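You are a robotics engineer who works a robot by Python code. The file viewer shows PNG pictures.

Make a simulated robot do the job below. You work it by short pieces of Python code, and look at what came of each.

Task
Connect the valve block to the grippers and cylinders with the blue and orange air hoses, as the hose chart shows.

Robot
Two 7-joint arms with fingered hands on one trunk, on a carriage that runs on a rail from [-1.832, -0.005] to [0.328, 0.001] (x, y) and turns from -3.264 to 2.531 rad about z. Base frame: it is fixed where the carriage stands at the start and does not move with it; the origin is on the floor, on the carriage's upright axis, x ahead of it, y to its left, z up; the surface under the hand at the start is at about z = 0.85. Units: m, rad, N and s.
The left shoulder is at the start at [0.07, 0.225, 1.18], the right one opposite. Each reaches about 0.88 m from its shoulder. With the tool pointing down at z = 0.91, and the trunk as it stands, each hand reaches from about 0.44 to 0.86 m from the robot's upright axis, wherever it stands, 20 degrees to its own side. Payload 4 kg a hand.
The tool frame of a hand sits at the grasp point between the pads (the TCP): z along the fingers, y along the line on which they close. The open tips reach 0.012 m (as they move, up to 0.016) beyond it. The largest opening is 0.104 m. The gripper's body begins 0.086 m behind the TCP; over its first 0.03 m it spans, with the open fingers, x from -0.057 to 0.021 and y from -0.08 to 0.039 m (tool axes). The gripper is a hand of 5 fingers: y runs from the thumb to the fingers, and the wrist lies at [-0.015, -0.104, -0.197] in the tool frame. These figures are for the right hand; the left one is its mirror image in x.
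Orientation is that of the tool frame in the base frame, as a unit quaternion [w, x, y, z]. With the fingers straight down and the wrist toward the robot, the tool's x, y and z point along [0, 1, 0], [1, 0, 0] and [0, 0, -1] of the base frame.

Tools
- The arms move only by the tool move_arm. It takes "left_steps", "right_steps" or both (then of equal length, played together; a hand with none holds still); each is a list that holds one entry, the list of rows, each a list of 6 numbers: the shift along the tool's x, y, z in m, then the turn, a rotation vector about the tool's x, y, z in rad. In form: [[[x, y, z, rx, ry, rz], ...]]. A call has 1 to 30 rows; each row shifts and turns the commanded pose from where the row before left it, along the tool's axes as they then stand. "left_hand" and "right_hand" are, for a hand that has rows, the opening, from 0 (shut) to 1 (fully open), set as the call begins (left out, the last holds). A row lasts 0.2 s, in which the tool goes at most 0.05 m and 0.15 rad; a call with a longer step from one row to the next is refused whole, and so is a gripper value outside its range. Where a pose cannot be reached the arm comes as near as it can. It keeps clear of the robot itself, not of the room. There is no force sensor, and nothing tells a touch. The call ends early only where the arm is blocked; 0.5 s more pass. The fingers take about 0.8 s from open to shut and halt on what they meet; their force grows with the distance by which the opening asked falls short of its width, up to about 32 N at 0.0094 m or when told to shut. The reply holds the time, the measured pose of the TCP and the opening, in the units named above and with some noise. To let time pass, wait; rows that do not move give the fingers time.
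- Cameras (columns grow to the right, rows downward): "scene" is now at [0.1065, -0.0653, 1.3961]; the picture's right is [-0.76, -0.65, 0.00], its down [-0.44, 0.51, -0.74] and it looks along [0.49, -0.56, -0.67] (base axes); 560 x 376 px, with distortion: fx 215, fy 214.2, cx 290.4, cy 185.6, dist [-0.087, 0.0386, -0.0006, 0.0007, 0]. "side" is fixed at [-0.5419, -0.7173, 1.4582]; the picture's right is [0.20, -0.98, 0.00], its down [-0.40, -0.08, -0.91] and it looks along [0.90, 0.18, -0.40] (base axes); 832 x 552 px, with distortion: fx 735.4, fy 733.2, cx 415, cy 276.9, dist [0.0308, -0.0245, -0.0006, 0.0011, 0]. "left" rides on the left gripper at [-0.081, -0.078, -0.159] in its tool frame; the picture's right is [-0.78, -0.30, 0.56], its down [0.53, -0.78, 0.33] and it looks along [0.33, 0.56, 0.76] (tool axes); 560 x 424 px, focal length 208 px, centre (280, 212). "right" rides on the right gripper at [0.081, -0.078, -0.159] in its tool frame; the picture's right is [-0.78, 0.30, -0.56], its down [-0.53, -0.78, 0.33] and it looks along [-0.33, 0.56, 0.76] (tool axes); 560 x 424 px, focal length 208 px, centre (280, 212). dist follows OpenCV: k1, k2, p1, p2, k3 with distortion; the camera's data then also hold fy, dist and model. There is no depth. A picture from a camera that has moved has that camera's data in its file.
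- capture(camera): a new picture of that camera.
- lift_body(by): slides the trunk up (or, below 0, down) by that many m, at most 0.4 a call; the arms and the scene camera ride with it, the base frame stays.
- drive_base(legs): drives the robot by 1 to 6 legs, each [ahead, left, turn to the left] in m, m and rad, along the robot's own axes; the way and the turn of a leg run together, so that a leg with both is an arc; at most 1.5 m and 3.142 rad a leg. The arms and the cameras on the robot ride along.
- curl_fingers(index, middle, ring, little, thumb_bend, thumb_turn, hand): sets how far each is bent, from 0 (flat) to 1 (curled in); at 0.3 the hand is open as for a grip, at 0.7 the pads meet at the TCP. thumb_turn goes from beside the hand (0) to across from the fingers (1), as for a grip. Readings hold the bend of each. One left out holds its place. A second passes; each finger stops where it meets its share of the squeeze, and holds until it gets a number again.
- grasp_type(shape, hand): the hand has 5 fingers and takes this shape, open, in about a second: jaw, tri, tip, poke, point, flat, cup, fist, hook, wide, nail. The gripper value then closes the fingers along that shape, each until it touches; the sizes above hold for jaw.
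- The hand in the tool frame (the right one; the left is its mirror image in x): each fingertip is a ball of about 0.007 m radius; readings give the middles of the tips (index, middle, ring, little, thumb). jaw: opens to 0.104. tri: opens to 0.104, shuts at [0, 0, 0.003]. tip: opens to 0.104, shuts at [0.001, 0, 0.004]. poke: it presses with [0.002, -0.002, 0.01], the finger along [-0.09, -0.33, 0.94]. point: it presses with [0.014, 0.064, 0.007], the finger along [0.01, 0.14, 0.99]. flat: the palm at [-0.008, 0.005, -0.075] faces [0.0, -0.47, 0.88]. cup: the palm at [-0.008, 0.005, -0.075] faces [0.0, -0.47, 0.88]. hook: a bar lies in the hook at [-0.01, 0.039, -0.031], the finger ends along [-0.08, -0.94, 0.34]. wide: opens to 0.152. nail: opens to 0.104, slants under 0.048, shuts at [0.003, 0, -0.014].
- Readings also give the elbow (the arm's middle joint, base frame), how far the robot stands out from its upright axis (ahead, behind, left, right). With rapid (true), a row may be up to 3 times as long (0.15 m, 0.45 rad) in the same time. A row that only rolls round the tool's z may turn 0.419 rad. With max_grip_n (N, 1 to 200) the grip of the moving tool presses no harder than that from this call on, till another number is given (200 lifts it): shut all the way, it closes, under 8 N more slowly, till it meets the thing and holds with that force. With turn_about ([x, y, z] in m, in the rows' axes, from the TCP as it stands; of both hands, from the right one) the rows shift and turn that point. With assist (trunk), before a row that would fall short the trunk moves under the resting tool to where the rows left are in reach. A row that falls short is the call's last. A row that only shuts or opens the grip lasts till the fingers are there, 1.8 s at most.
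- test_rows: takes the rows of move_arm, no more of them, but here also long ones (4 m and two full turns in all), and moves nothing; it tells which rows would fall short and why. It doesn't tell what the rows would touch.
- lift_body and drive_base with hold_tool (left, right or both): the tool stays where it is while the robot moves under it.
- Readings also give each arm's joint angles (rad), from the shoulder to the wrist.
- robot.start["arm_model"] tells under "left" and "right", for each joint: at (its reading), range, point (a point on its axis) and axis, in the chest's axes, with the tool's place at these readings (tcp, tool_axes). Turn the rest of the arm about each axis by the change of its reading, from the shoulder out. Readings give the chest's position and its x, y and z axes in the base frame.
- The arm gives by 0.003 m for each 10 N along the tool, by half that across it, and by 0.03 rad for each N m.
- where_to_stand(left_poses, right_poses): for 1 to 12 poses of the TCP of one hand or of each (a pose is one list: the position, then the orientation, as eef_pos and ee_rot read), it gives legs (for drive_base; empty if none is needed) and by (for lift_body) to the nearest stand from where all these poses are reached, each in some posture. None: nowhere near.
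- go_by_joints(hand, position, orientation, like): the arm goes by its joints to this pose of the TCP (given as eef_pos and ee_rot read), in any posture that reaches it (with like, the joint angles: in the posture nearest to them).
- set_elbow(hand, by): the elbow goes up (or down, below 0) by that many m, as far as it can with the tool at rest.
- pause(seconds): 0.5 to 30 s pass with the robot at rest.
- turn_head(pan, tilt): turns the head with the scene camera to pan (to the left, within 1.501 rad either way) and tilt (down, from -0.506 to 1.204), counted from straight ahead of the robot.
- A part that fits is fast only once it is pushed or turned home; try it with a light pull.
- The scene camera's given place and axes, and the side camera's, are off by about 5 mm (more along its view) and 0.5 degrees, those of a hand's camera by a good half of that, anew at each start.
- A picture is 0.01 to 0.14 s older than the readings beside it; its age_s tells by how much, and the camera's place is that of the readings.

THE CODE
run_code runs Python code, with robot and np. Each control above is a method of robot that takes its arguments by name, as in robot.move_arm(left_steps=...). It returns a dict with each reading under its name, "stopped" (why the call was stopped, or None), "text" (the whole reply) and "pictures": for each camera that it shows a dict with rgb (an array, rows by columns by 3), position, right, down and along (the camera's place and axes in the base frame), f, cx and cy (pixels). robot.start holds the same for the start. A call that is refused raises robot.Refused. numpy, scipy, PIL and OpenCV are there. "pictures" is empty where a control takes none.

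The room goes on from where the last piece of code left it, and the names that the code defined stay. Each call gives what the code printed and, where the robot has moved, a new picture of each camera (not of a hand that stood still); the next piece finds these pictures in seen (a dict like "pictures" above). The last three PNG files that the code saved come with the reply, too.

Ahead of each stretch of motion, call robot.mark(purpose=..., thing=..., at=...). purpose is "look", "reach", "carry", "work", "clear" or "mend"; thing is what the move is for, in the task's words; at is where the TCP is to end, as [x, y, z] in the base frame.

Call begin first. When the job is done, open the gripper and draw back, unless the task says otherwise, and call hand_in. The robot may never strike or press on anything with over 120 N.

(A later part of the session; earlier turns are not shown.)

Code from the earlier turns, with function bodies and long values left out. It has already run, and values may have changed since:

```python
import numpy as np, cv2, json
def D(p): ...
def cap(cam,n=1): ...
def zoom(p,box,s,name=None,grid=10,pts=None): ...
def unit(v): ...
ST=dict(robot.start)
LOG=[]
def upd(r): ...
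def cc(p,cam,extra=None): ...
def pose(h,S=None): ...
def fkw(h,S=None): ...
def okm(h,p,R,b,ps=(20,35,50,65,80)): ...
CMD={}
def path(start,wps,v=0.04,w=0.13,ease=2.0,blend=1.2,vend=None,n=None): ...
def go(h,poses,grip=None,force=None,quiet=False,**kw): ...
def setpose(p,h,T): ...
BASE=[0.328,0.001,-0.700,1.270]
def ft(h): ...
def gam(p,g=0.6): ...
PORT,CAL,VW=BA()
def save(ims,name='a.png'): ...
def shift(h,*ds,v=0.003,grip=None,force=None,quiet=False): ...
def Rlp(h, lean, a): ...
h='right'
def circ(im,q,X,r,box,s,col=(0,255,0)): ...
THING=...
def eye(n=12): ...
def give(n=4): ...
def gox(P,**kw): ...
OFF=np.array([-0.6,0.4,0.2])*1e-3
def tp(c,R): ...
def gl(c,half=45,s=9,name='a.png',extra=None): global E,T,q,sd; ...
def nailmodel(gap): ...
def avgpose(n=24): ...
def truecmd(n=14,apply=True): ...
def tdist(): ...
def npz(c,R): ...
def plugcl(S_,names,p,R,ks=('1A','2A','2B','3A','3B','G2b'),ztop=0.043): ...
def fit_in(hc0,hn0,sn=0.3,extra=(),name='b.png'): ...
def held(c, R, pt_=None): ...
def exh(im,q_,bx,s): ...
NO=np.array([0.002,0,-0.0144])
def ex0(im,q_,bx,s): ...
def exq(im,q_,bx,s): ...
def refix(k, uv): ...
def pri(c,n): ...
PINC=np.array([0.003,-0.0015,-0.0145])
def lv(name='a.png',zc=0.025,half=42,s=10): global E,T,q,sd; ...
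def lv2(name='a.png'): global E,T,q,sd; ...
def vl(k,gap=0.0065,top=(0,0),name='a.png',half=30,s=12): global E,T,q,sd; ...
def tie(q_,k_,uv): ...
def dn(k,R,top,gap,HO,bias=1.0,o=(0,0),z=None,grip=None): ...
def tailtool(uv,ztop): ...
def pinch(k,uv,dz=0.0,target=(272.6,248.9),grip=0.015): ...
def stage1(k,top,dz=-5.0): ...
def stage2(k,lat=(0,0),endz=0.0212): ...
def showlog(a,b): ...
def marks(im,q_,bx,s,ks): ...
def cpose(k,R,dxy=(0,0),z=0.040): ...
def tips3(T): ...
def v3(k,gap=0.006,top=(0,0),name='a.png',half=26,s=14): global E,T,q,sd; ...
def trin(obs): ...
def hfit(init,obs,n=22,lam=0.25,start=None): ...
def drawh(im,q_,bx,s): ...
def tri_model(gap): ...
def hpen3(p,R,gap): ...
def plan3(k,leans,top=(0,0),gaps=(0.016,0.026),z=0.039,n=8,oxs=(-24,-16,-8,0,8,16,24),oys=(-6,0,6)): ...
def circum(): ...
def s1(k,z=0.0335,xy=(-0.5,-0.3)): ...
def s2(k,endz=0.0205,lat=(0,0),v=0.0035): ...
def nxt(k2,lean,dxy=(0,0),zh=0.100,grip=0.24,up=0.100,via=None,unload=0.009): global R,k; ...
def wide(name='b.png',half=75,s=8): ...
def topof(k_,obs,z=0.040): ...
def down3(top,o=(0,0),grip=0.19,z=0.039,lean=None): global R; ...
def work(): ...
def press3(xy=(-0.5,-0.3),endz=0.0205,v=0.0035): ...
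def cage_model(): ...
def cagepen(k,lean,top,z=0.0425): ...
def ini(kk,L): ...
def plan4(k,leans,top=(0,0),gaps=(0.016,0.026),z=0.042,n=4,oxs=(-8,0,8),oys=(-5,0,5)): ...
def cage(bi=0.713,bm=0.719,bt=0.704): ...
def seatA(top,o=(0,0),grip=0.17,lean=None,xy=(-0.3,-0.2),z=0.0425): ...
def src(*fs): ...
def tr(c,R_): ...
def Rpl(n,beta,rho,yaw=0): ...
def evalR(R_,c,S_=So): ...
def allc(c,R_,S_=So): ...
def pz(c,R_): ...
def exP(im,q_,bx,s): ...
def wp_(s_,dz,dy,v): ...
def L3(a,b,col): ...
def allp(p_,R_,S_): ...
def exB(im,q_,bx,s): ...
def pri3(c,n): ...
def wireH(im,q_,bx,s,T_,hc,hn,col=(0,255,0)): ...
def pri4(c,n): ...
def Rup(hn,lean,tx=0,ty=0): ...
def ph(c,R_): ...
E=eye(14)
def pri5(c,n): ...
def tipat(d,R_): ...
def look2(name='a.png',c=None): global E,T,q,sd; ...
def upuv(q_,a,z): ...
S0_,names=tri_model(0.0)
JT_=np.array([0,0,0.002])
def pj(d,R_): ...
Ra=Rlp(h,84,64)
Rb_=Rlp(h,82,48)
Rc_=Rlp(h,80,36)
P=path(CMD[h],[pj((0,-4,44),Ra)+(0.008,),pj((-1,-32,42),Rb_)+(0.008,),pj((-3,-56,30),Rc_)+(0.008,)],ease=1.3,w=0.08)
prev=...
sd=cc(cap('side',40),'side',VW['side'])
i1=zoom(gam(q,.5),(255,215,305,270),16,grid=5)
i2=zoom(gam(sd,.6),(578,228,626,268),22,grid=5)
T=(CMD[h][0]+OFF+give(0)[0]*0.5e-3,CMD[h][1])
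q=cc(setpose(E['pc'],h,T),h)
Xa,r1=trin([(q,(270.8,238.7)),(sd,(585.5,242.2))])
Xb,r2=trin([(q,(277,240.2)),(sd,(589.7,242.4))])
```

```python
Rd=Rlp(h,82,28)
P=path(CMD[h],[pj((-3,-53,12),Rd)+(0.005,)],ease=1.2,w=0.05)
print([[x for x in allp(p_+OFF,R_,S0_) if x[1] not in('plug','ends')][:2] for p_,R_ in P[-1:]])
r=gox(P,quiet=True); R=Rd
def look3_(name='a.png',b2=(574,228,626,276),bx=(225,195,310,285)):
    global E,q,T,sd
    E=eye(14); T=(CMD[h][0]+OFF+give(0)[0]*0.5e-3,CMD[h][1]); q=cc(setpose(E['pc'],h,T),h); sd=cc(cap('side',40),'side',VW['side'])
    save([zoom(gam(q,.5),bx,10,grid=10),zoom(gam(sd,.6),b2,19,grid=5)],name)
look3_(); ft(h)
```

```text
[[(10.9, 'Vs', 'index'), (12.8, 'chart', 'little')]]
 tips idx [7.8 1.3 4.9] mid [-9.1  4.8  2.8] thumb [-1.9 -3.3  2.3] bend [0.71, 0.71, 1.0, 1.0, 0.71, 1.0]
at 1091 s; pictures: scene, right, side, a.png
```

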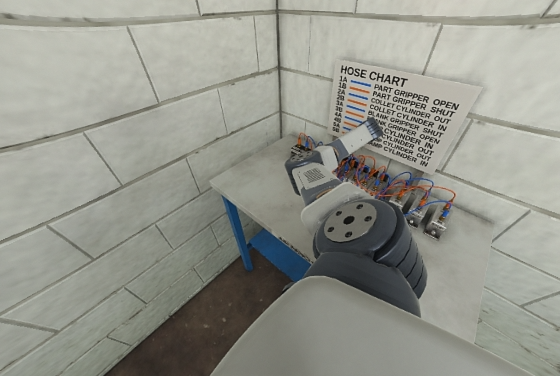

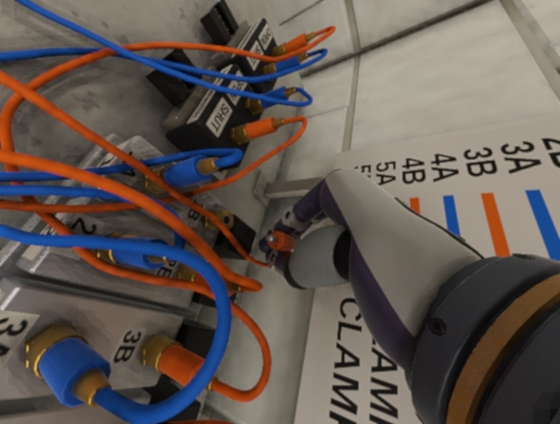

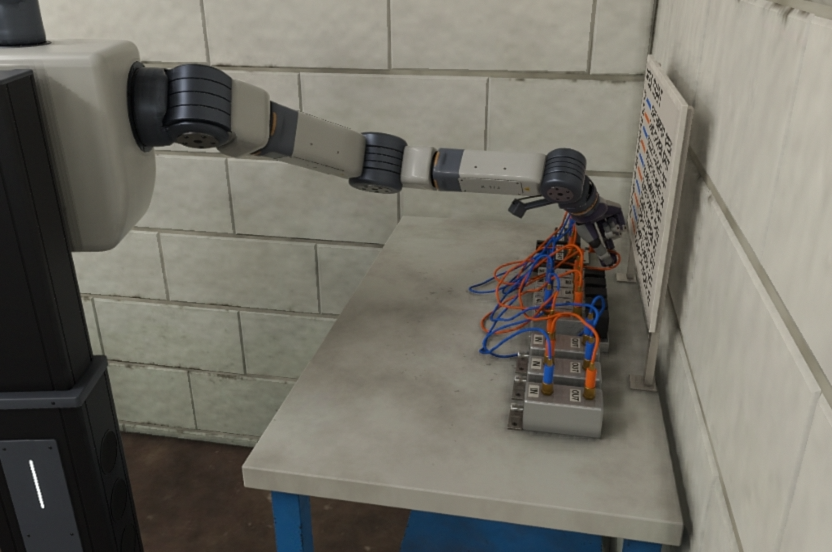

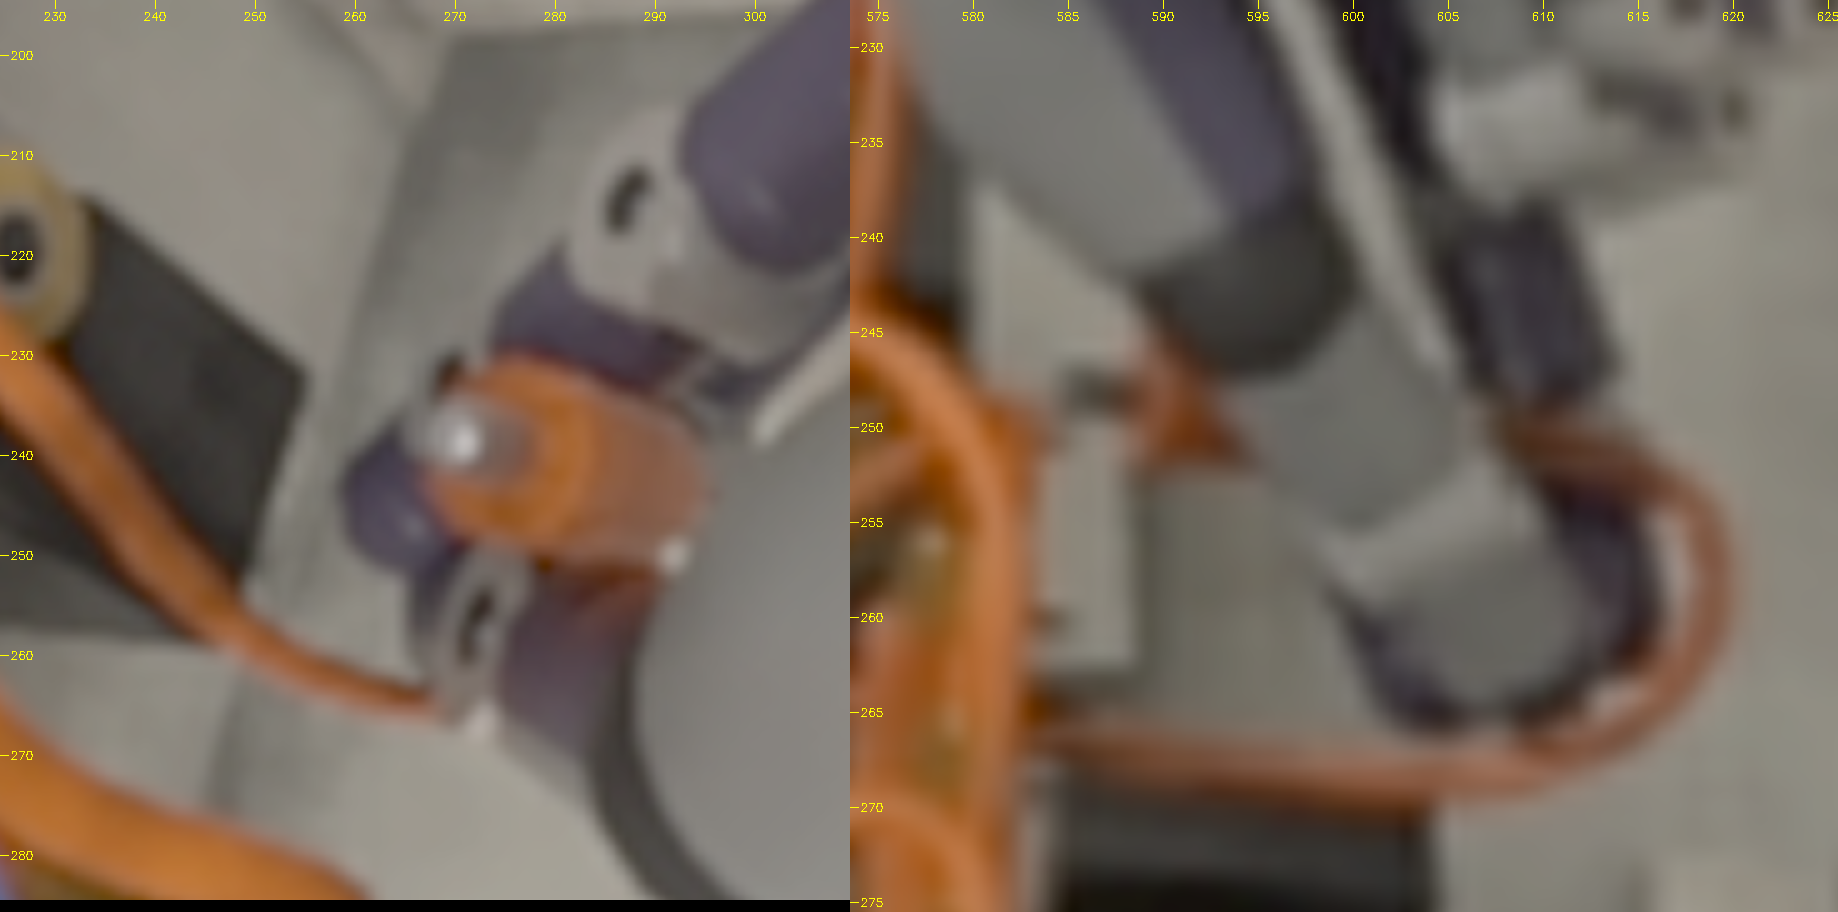

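```python
P=[CMD[h]]+path(CMD[h],[pj((-4,-51,25),Rlp(h,86,26))+(0.004,)],ease=1.2,w=0.05)
r=gox(P,grip=0.14,force=8,quiet=True); R=CMD[h][1]; look3_(); ft(h)
```

```text
tips idx [ 9.6 13.7  3.8] mid [-8.2 14.2  3.7] thumb [  0.  -16.6   3.7] bend [0.64, 0.65, 0.95, 0.96, 0.65, 1.0]
at 1093 s; pictures: scene, right, side, a.png
```

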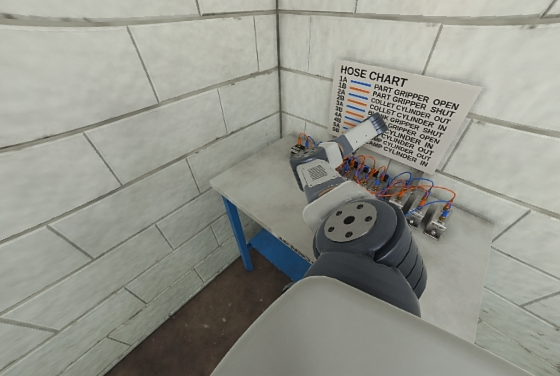

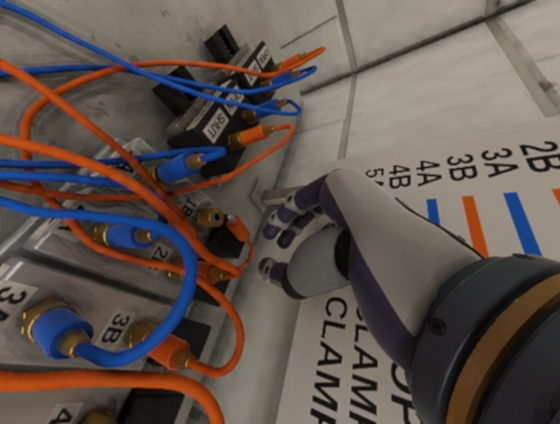

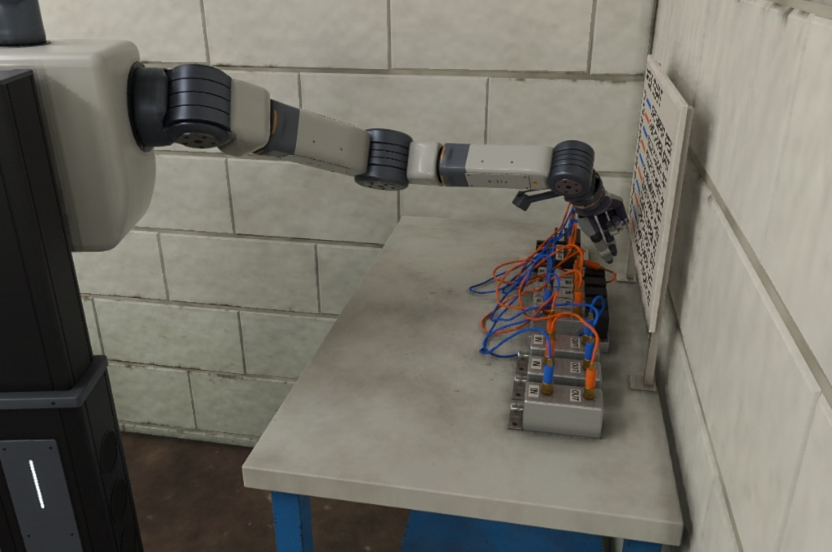

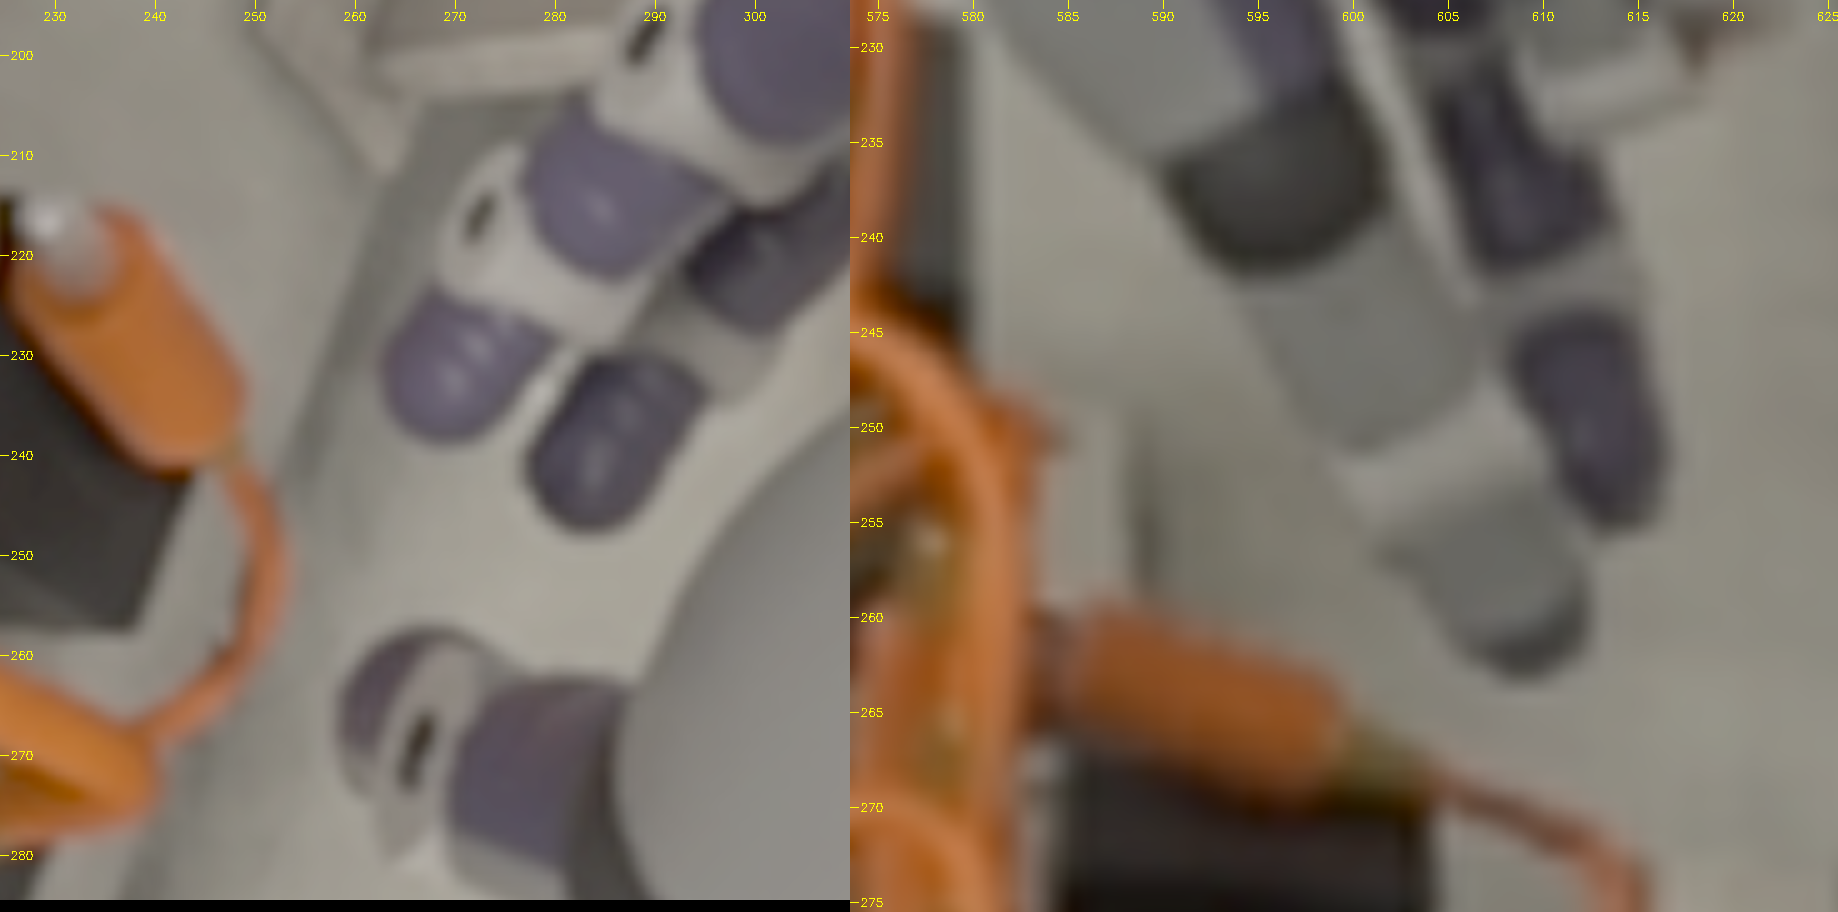

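```python
qT=q; TT=T
i1=zoom(gam(q,.5),(195,195,265,275),11,grid=5); circ(i1,q,PORT['1B'],0.003,(195,195,265,275),11,(255,0,255)); i2=zoom(gam(sd,.6),(574,250,622,290),22,grid=5); save([i1,i2],'a.png')
Xf,r1=trin([(q,(232,221)),(sd,(585.3,263))]); Xr,r2=trin([(q,(242.5,235.5)),(sd,(599,266.3))]); print(Xf,r1,Xr,r2)
d=Xf-Xr; print(np.linalg.norm(d),np.degrees(np.arctan2(d[1],d[0])),np.degrees(np.arcsin(d[2]/np.linalg.norm(d))))
```

```text
[ 0.7631 -0.7792  0.9203] [[0.3, 0.0], [-0.1, 0.1]] [ 0.7625 -0.8038  0.9148] [[1.6, 0.1], [-0.6, 0.6]]
0.025122209160826546 88.69581481343802 12.518719435718685
at 1093 s; pictures: a.png
```

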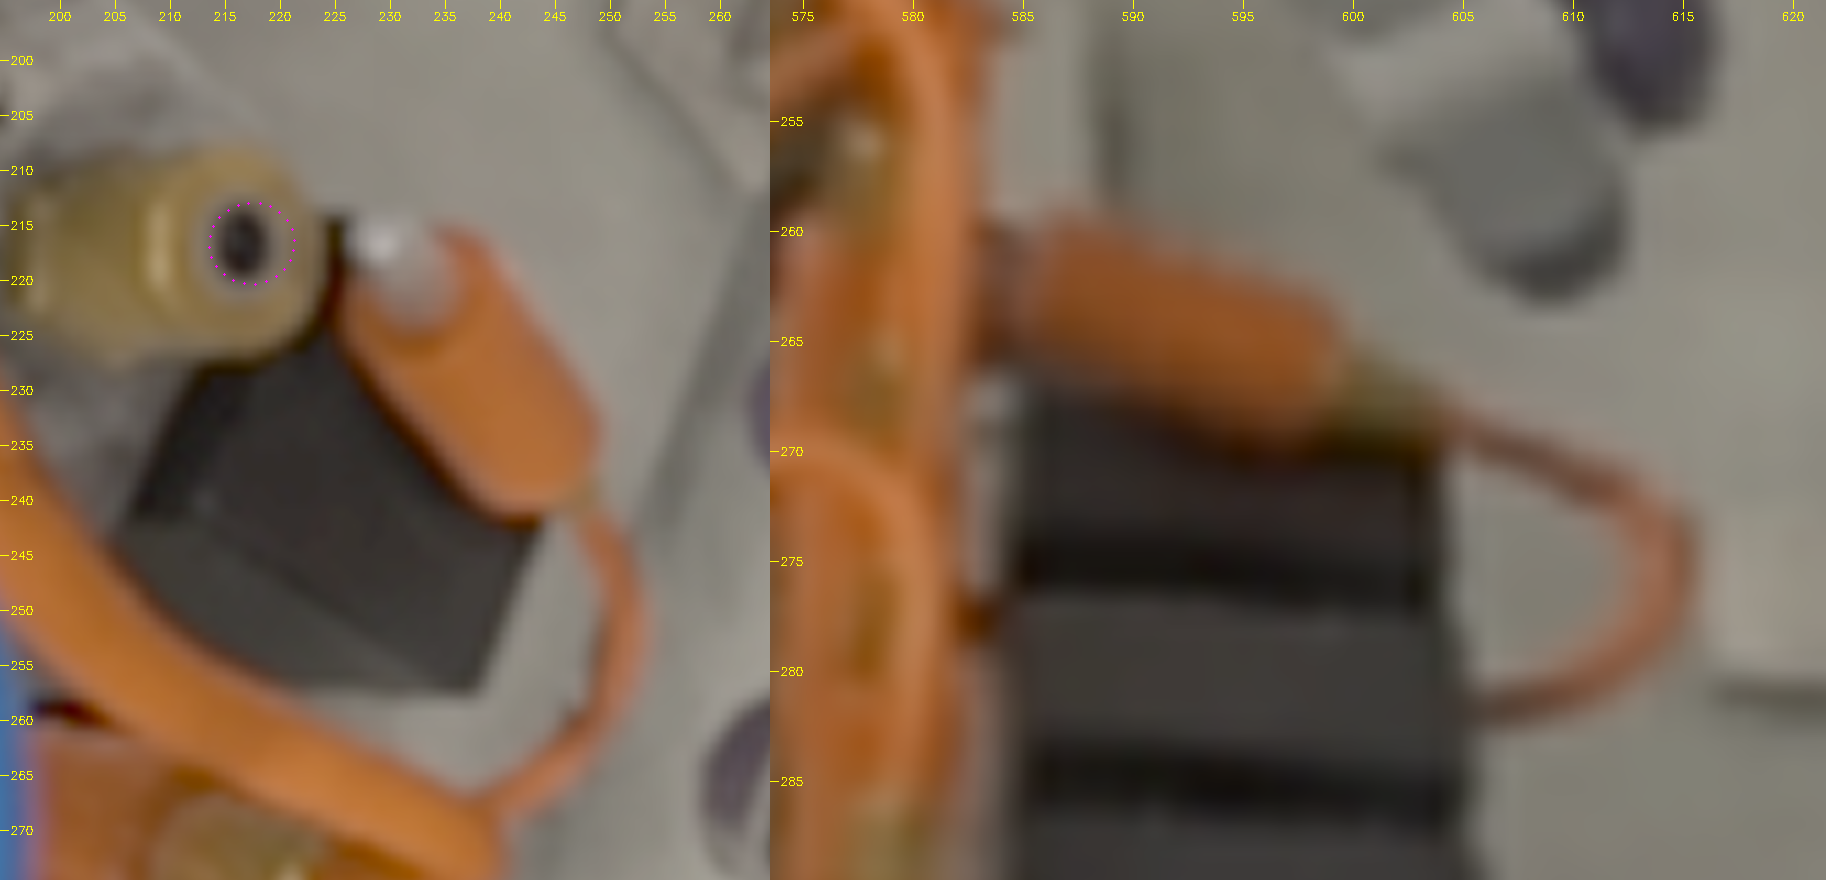

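```python
cP=(Xf+Xr)/2-[0,0,0.0008]; nP=unit(np.array([0.04,0.976,0.21])); seg=cP+np.linspace(-0.0125,0.0125,9)[:,None]*nP; seg2=cP+np.array([0.0175,0.0225,-0.0175,-0.0225])[:,None]*nP
print(cP)
SN_,namesN=nailmodel(0.021); names=namesN
for L_ in (76,82,88):
    for a_ in (0,-2,-4,-6):
        R_=Rlp(h,L_,a_); p_=cP-nP*0.001+[0,0,0.001]-R_@NO; print(L_,a_,allp(p_,R_,SN_)[:4],okm(h,p_,R_,BASE))
SNc,namesN=nailmodel(0.008)
for L_ in (66,70,74,78,82,86):
    for a_ in (83,84.5):
        R_=Rlp(h,L_,a_); p_=PORT['1B']+[0,0,0.0125+0.0055+0.001]-R_@PINC; print(L_,a_,[x for x in allp(p_,R_,SNc) if x[1] not in('plug','ends','1B')][:4],okm(h,p_,R_,BASE))
```

```text
[ 0.7628 -0.7915  0.9167]
76 0 [(2.8, 'chart', 'little'), (3.3, '2B', 'thumb'), (3.4, 'Vs', 'thumb'), (3.9, 'Vs2', 'thumb')] 8
76 -2 [(0.4, 'chart', 'little'), (3.4, 'Vs', 'thumb'), (3.9, 'Vs2', 'thumb'), (4.2, 'plug', 'thumb')] 8
76 -4 [(-1.9, 'chart', 'little'), (3.4, 'Vs', 'thumb'), (3.8, 'Vs2', 'thumb'), (4.2, 'plug', 'thumb')] 8
76 -6 [(-4.2, 'chart', 'little'), (3.3, 'Vs', 'thumb'), (3.7, 'Vs2', 'thumb'), (4.2, 'plug', 'thumb')] 6
82 0 [(3.4, 'chart', 'little'), (3.4, 'Vs', 'thumb'), (3.9, 'Vs2', 'thumb'), (4.3, 'plug', 'thumb')] 7
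82 -2 [(1.0, 'chart', 'little'), (3.4, 'Vs', 'thumb'), (3.9, 'Vs2', 'thumb'), (4.3, 'plug', 'thumb')] 6
82 -4 [(-1.4, 'chart', 'little'), (3.4, 'Vs', 'thumb'), (3.8, 'Vs2', 'thumb'), (4.3, 'plug', 'thumb')] 0
82 -6 [(-4.2, 'chart', 'wrist'), (3.3, 'Vs', 'thumb'), (3.7, 'Vs2', 'thumb'), (4.3, 'plug', 'thumb')] 0
88 0 [(3.4, 'Vs', 'thumb'), (3.7, 'chart', 'wrist'), (3.9, 'Vs2', 'thumb'), (4.4, 'plug', 'thumb')] 5
88 -2 [(-2.7, 'chart', 'wrist'), (3.4, 'Vs', 'thumb'), (3.9, 'Vs2', 'thumb'), (4.4, 'plug', 'thumb')] 0
88 -4 [(-9.0, 'chart', 'wrist'), (3.4, 'Vs', 'thumb'), (3.8, 'Vs2', 'thumb'), (4.4, 'plug', 'thumb')] 0
88 -6 [(-15.3, 'chart', 'wrist'), (3.3, 'Vs', 'thumb'), (3.7, 'Vs2', 'thumb'), (4.4, 'plug', 'thumb')] 0
66 83 [(-3.4, 'G2hose', 'index'), (-3.0, '1A', 'thumb'), (7.2, '2B', 'thumb'), (7.7, 'table', 'cam')] 5
66 84.5 [(-3.1, 'G2hose', 'index'), (-2.9, '1A', 'thumb'), (3.4, 'table', 'cam'), (7.3, '2B', 'thumb')] 5
70 83 [(-5.9, 'G2hose', 'index'), (-0.1, '1A', 'thumb'), (4.7, '2A', 'thumb'), (5.5, '2B', 'thumb')] 5
70 84.5 [(-5.5, 'G2hose', 'index'), (-0.0, '1A', 'thumb'), (3.4, 'table', 'cam'), (4.7, '2A', 'thumb')] 5
74 83 [(-7.5, 'G2hose', 'index'), (1.5, '2A', 'thumb'), (3.1, '1A', 'thumb'), (3.9, '2B', 'thumb')] 5
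74 84.5 [(-7.0, 'G2hose', 'index'), (1.5, '2A', 'thumb'), (3.1, '1A', 'thumb'), (3.4, 'table', 'cam')] 5
78 83 [(-7.9, 'G2hose', 'index'), (-1.3, '2A', 'thumb'), (2.4, '2B', 'thumb'), (4.9, '1A', 'mid')] 5
78 84.5 [(-8.0, 'G2hose', 'index'), (-1.3, '2A', 'thumb'), (2.5, '2B', 'thumb'), (3.4, 'table', 'cam')] 5
82 83 [(-9.3, 'G2hose', 'index'), (-3.9, '2A', 'thumb'), (1.2, '2B', 'thumb'), (4.3, '1A', 'mid')] 5
82 84.5 [(-9.7, 'G2hose', 'index'), (-3.8, '2A', 'thumb'), (1.3, '2B', 'thumb'), (3.4, 'table', 'cam')] 5
86 83 [(-7.9, '2A', 'thumb'), (-7.5, 'G2hose', 'index'), (0.3, '2B', 'thumb'), (4.2, '1A', 'mid')] 6
86 84.5 [(-7.8, '2A', 'thumb'), (-7.7, 'G2hose', 'index'), (0.3, '2B', 'thumb'), (3.4, 'table', 'cam')] 6
at 1093 s; pictures: none, as the robot has not moved
```

```python
Rn=Rlp(h,81,-0.5); names=namesN
def pn(c,R_): return (np.array(c)-R_@NO-OFF,R_)
top_=tp((0.765,-0.778,1.005),Rlp(h,81,4))
P=path(CMD[h],[tp((0.757,-0.800,0.972),Rlp(h,84,18))+(0.018,),top_+(0.022,)],ease=1.2,w=0.12)
So,namesT=tri_model(0.015); names=namesT; print([allp(p_+OFF,R_,So)[0] for p_,R_ in P])
Sw,names=tri_model(0.104); print(allp(top_[0]+OFF,top_[1],Sw)[:3])
robot.mark(purpose='mend',thing=THING['1B']+': grip it anew with the nails',at=[float(x) for x in pn(cP,Rn)[0]])
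r=gox(P,quiet=True)
if r:
    upd(robot.grasp_type(shape='nail',hand='right')); SHAPE='nail'; names=namesN; truecmd()
    P=[CMD[h],CMD[h]]+path(CMD[h],[pn(cP+[0,0.008,0.055],Rn)+(0.016,),pn(cP+[0,0.004,0.022],Rn)+(0.012,)],ease=1.2,w=0.1)
    print([allp(p_+OFF,R_,SN_)[0] for p_,R_ in P[2:]]); r=gox(P,grip=0.21,force=200,quiet=True); R=Rn
    gl(cP,half=40,s=11,extra=exP); ft(h); print(ST[h+'_finger_gap'])
```

```text
[(14.5, 'chart', 'little'), (16.9, 'chart', 'little'), (19.6, 'chart', 'little'), (22.3, 'chart', 'little'), (25.1, 'chart', 'little'), (25.2, 'chart', 'little')]
[(25.2, 'chart', 'little'), (28.3, 'G2hose', 'index'), (42.5, '2B', 'thumb')]
70 resid 0.00031 true-CMD [ 0.77 -0.71 -0.5 ] [ 0.08  0.03 -0.08]
[(23.0, 'chart', 'little'), (19.5, 'chart', 'little'), (16.0, 'chart', 'little'), (12.6, 'chart', 'little'), (8.4, '2B', 'thumb'), (5.8, '2B', 'thumb'), (5.4, '2B', 'thumb'), (5.1, '2B', 'thumb')]
 tips [[0.781, -0.7898, 0.9393], [0.7447, -0.7846, 0.9395]] give [ 0.7 -0.2  0.4]
 tips idx [  2.6  18.3 -14.5] mid [ -9.5  -3.2 -46.5] thumb [  2.  -18.3 -14.7] bend [0.72, 0.93, 0.95, 0.96, 0.5, 1.0]
0.0222
at 1099 s; pictures: scene, right, side, a.png
```

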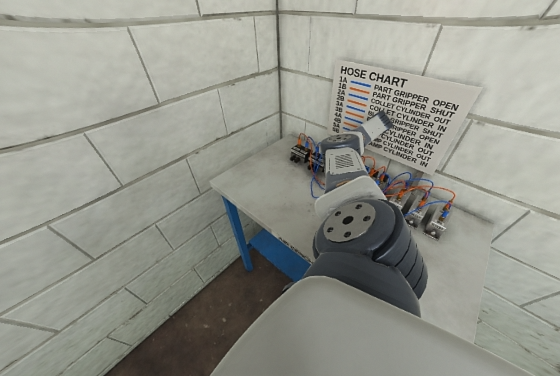

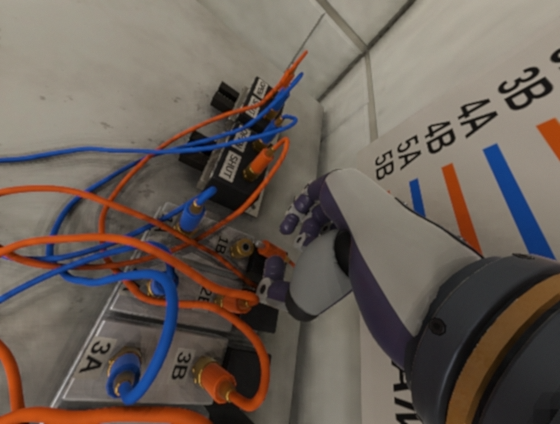

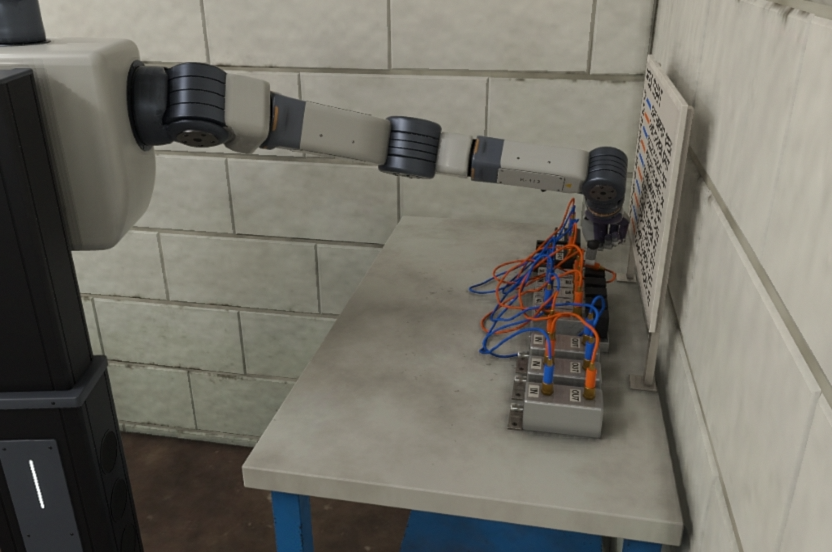

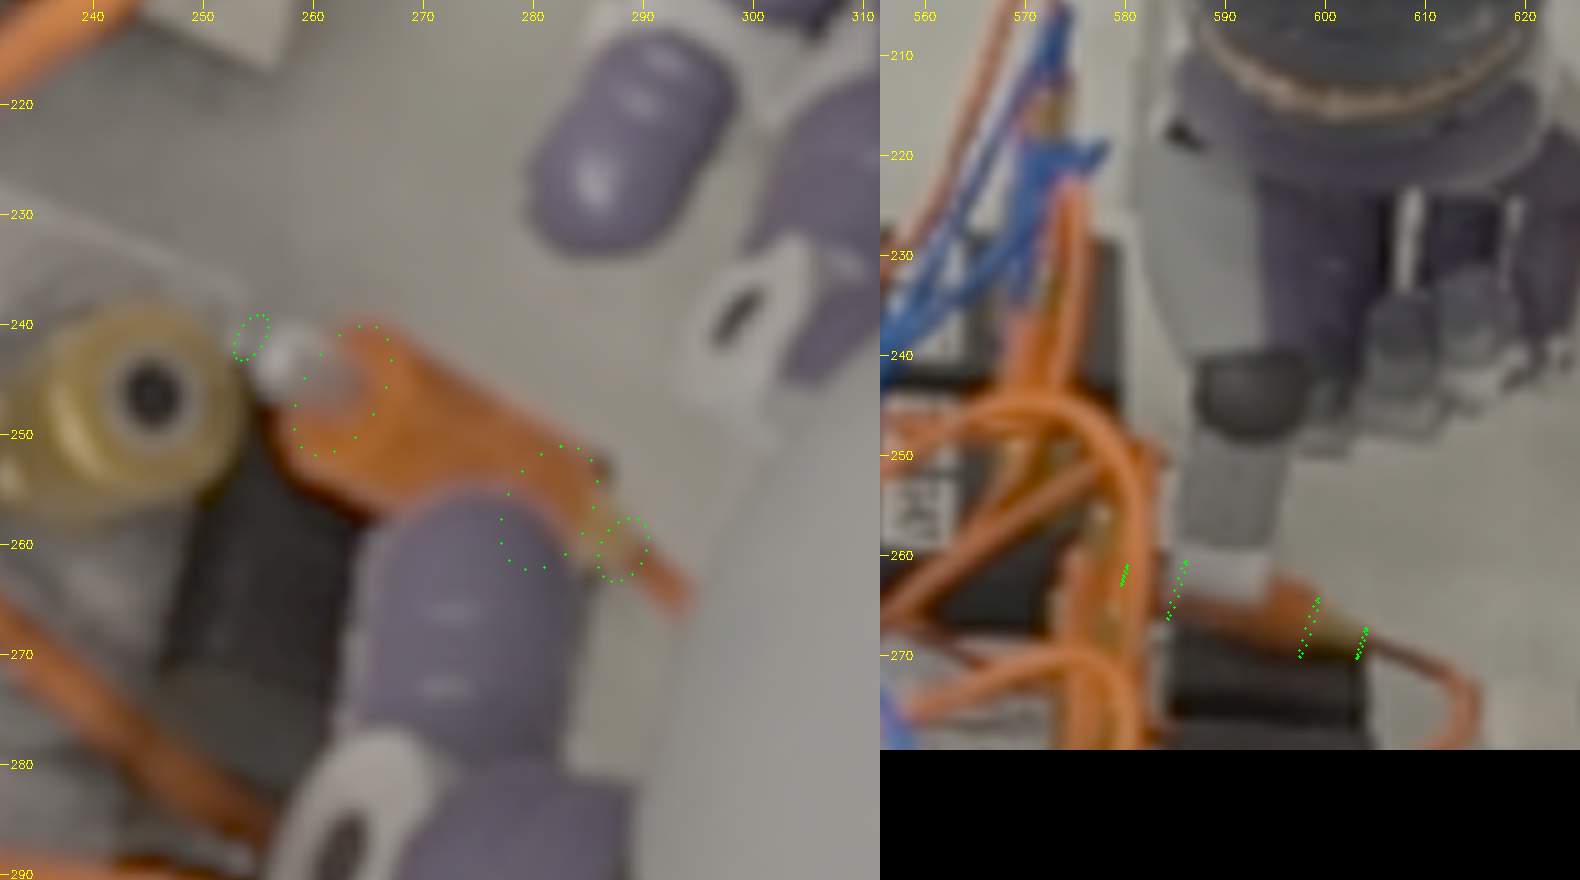

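```python
Rn=Rlp(h,82,0.5); cN=cP-nP*0.0015+[0.0003,0,0.0018]
P=path(CMD[h],[pn(cN+[0,0.001,0.008],Rn)+(0.008,),pn(cN,Rn)+(0.004,)],ease=1.0)
print([allp(p_+OFF,R_,SN_)[:2] for p_,R_ in P[-2:]]); r=gox(P,quiet=True); R=Rn
gl(cP,half=40,s=11,extra=exP); ft(h); print(pose(h)[0]-CMD[h][0],fkw(h)[0]-CMD[h][0],E['d'],E['rot'])
```

```text
[[(3.8, 'chart', 'little'), (4.4, 'plug', 'thumb')], [(3.5, 'chart', 'little'), (4.1, 'plug', 'thumb')]]
 tips [[0.7812, -0.7949, 0.9187], [0.7449, -0.7904, 0.9189]] give [ 0.5 -0.2  0.4]
 tips idx [  2.6  18.3 -14.5] mid [ -9.5  -3.2 -46.5] thumb [  2.  -18.3 -14.7] bend [0.72, 0.93, 0.95, 0.96, 0.5, 1.0]
[-0.0005 -0.     -0.0001] [0.0003 0.0005 0.0013] [1.2052 0.8484 2.3868] [ 0.2233 -0.1512 -0.0933]
at 1100 s; pictures: scene, right, side, a.png
```

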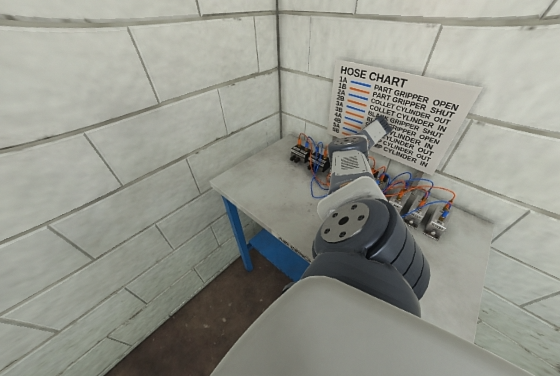

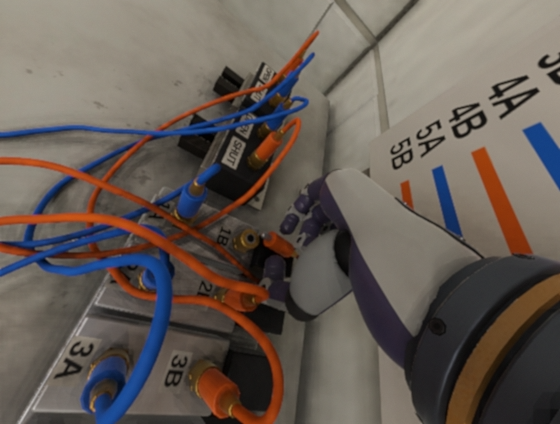

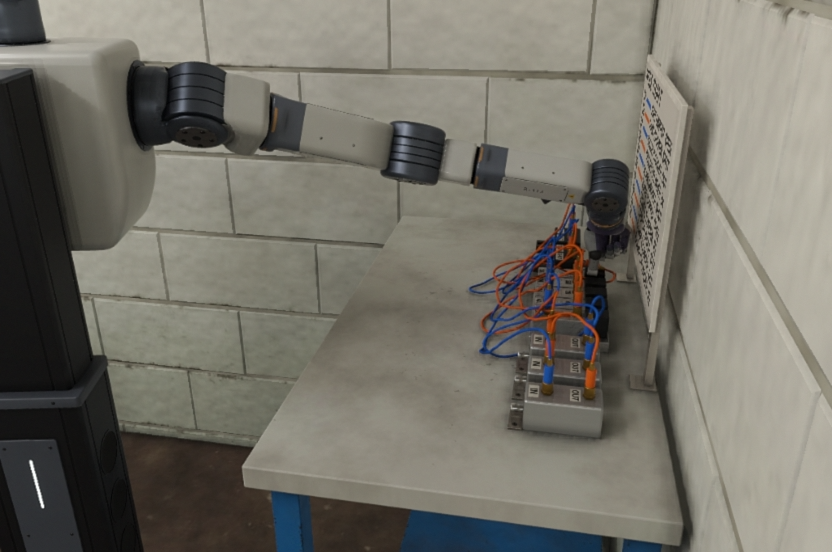

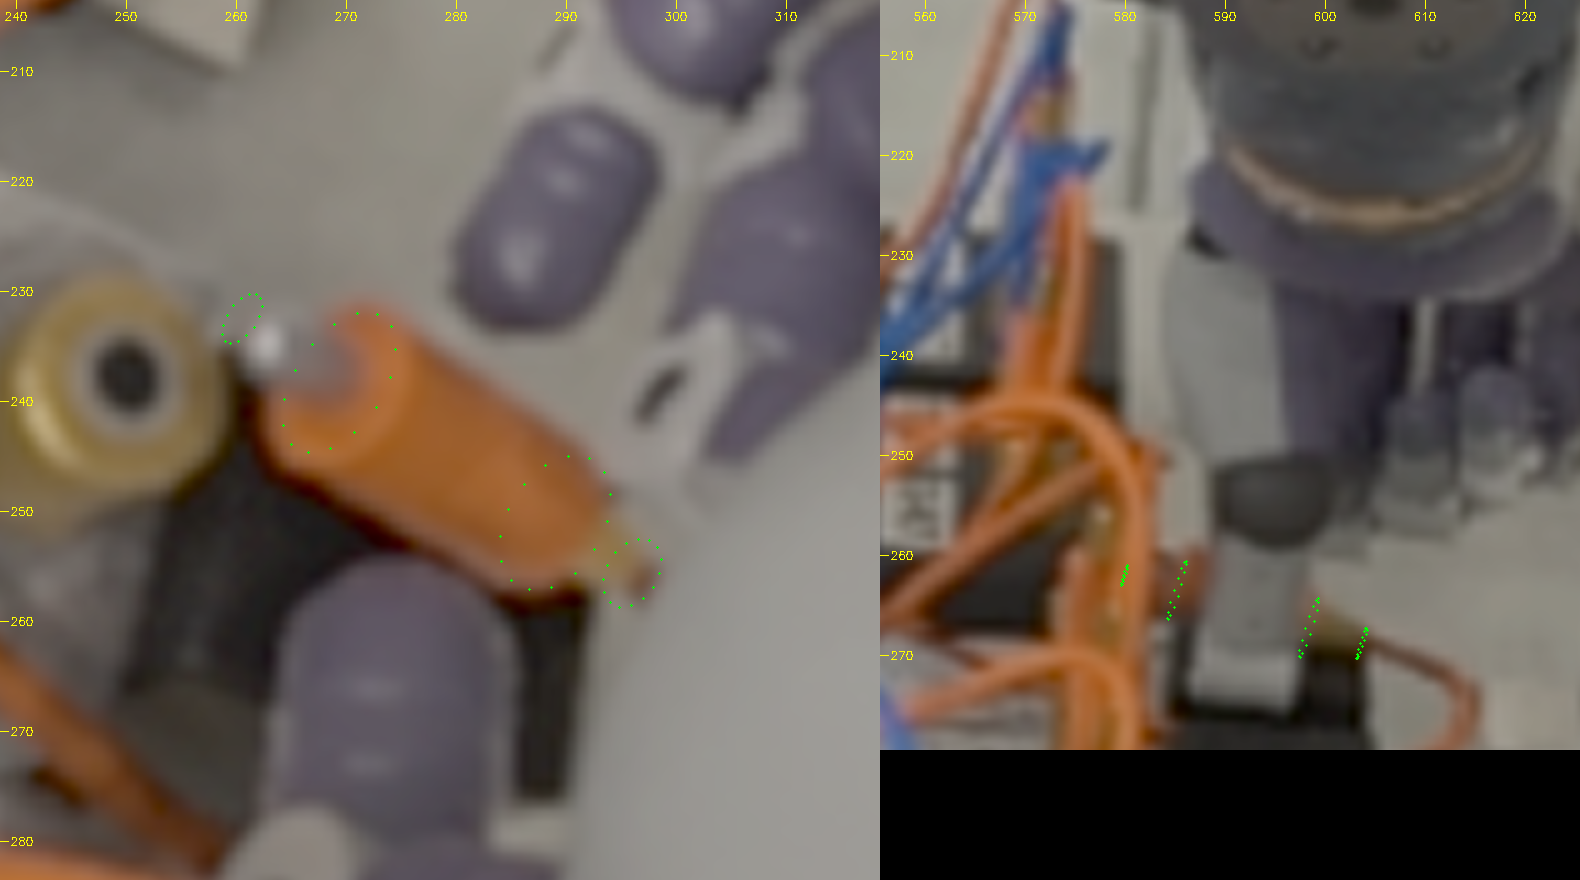

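```python
shift(h,(0,0,-1.0),v=0.002,quiet=True)
r=go(h,[CMD[h]],grip=0.0,force=6,quiet=True)
gl(cP,half=40,s=11,extra=exP); ft(h); print(ST[h+'_finger_gap'],tdist())
```

```text
tips [[0.7741, -0.793, 0.9154], [0.7499, -0.7905, 0.9192]] give [ 0.8 -1.5  0.2]
 tips idx [  3.5  11.  -12.4] mid [ -9.3  -3.5 -50.5] thumb [  2.6 -13.4 -16.2] bend [0.74, 0.95, 0.96, 0.98, 0.5, 1.0]
0.0108 24.7
at 1102 s; pictures: scene, right, side, a.png
```

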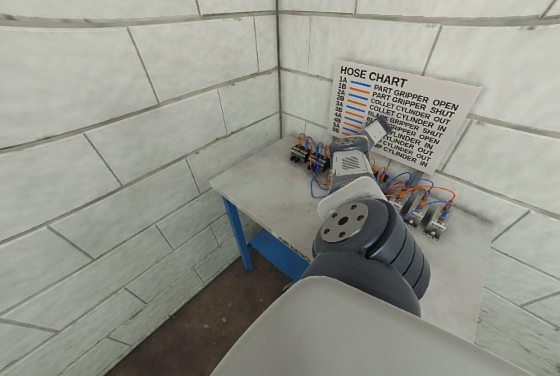

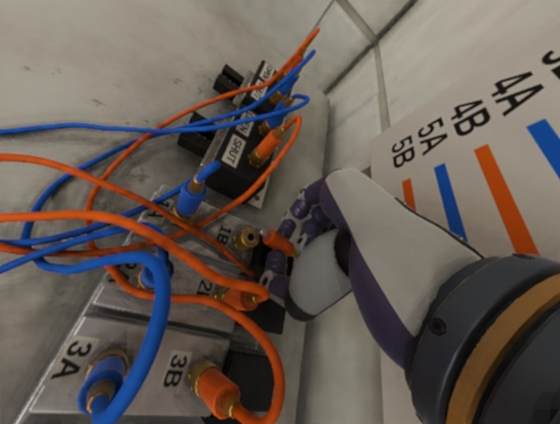

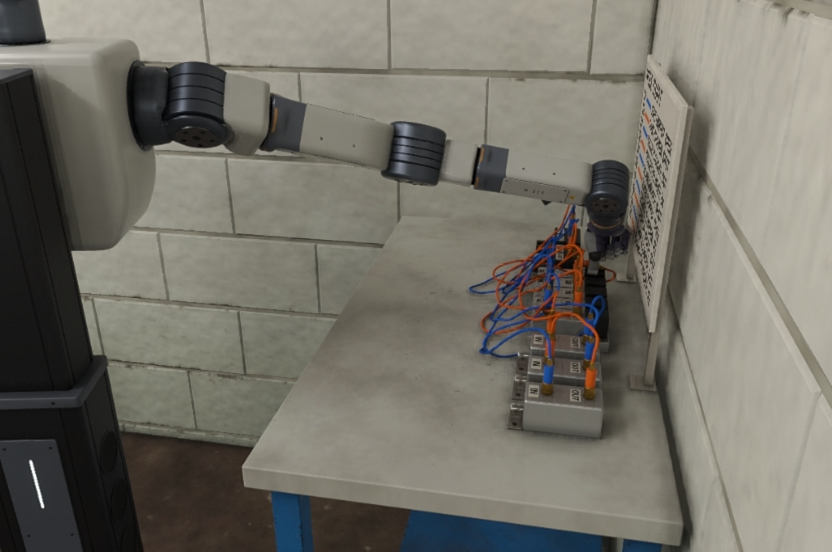

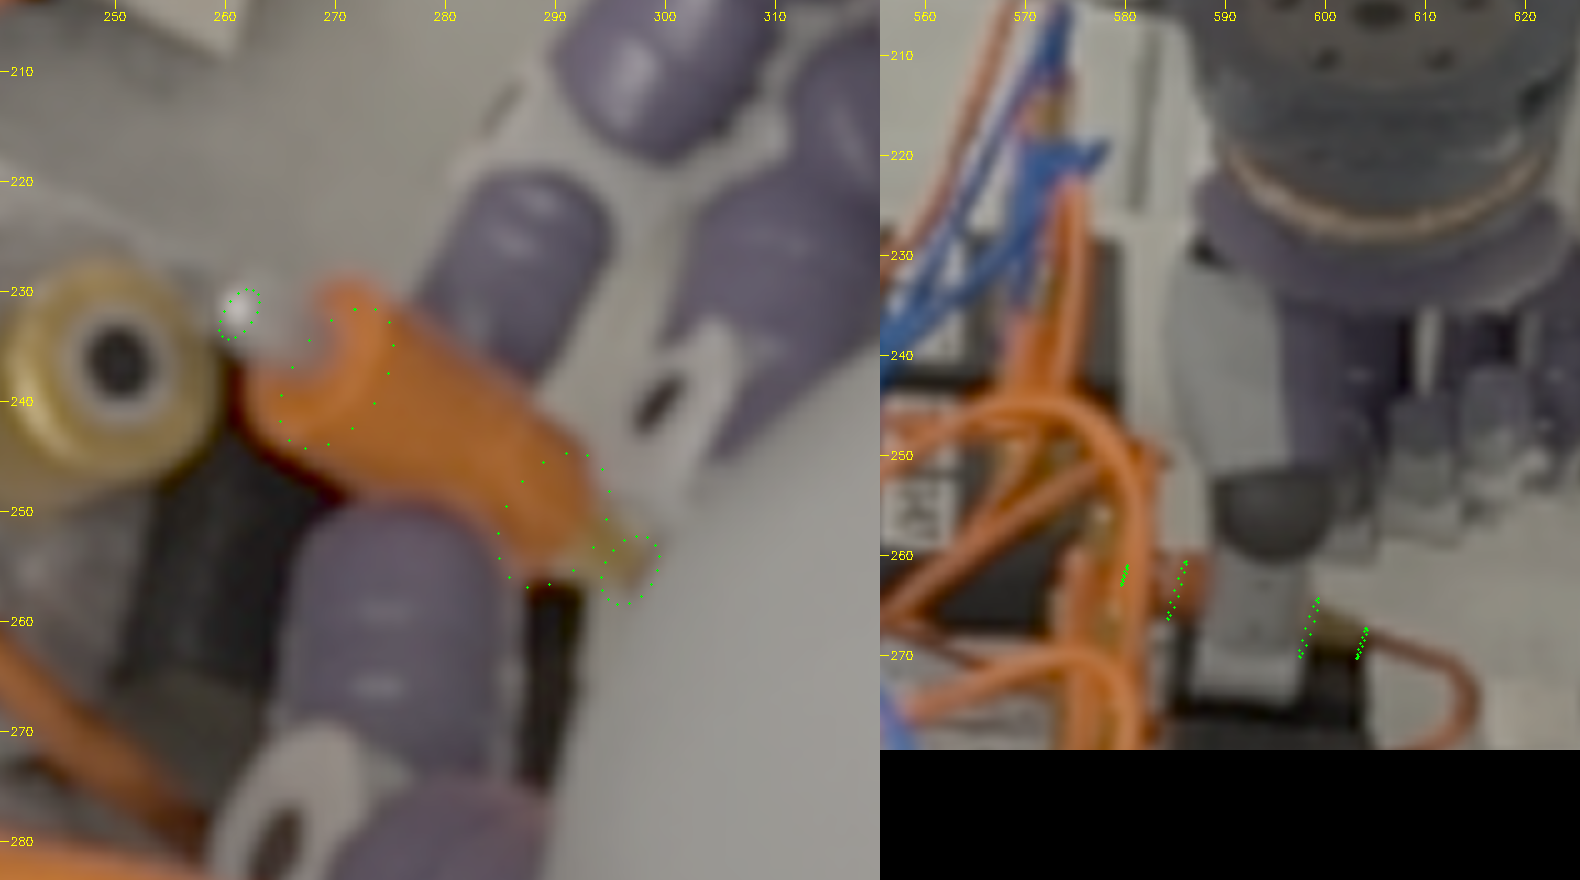

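```python
shift(h,(0.4,-1.8,-0.2),(0.4,-1.8,-2.8),v=0.0012,quiet=True)
gl(cP,half=40,s=11,extra=exP); ft(h); print(ST[h+'_finger_gap'],tdist(),pose(h)[0]-CMD[h][0],fkw(h)[0]-CMD[h][0],E['d'],E['rot'])
```

```text
tips [[0.7731, -0.7942, 0.9163], [0.7505, -0.7926, 0.919]] give [ 0.4 -0.3  2.9]
 tips idx [  3.9   9.5 -13.4] mid [ -8.5  -3.7 -57.5] thumb [  2.3 -13.1 -16.1] bend [0.75, 1.0, 1.0, 1.0, 0.5, 1.0]
0.0084 22.8 [-0.0008  0.0002  0.0027] [0.0003 0.     0.0035] [-1.1719 -0.1734  3.8751] [ 0.1109 -0.0713 -0.1896]
at 1103 s; pictures: scene, side, a.png
```

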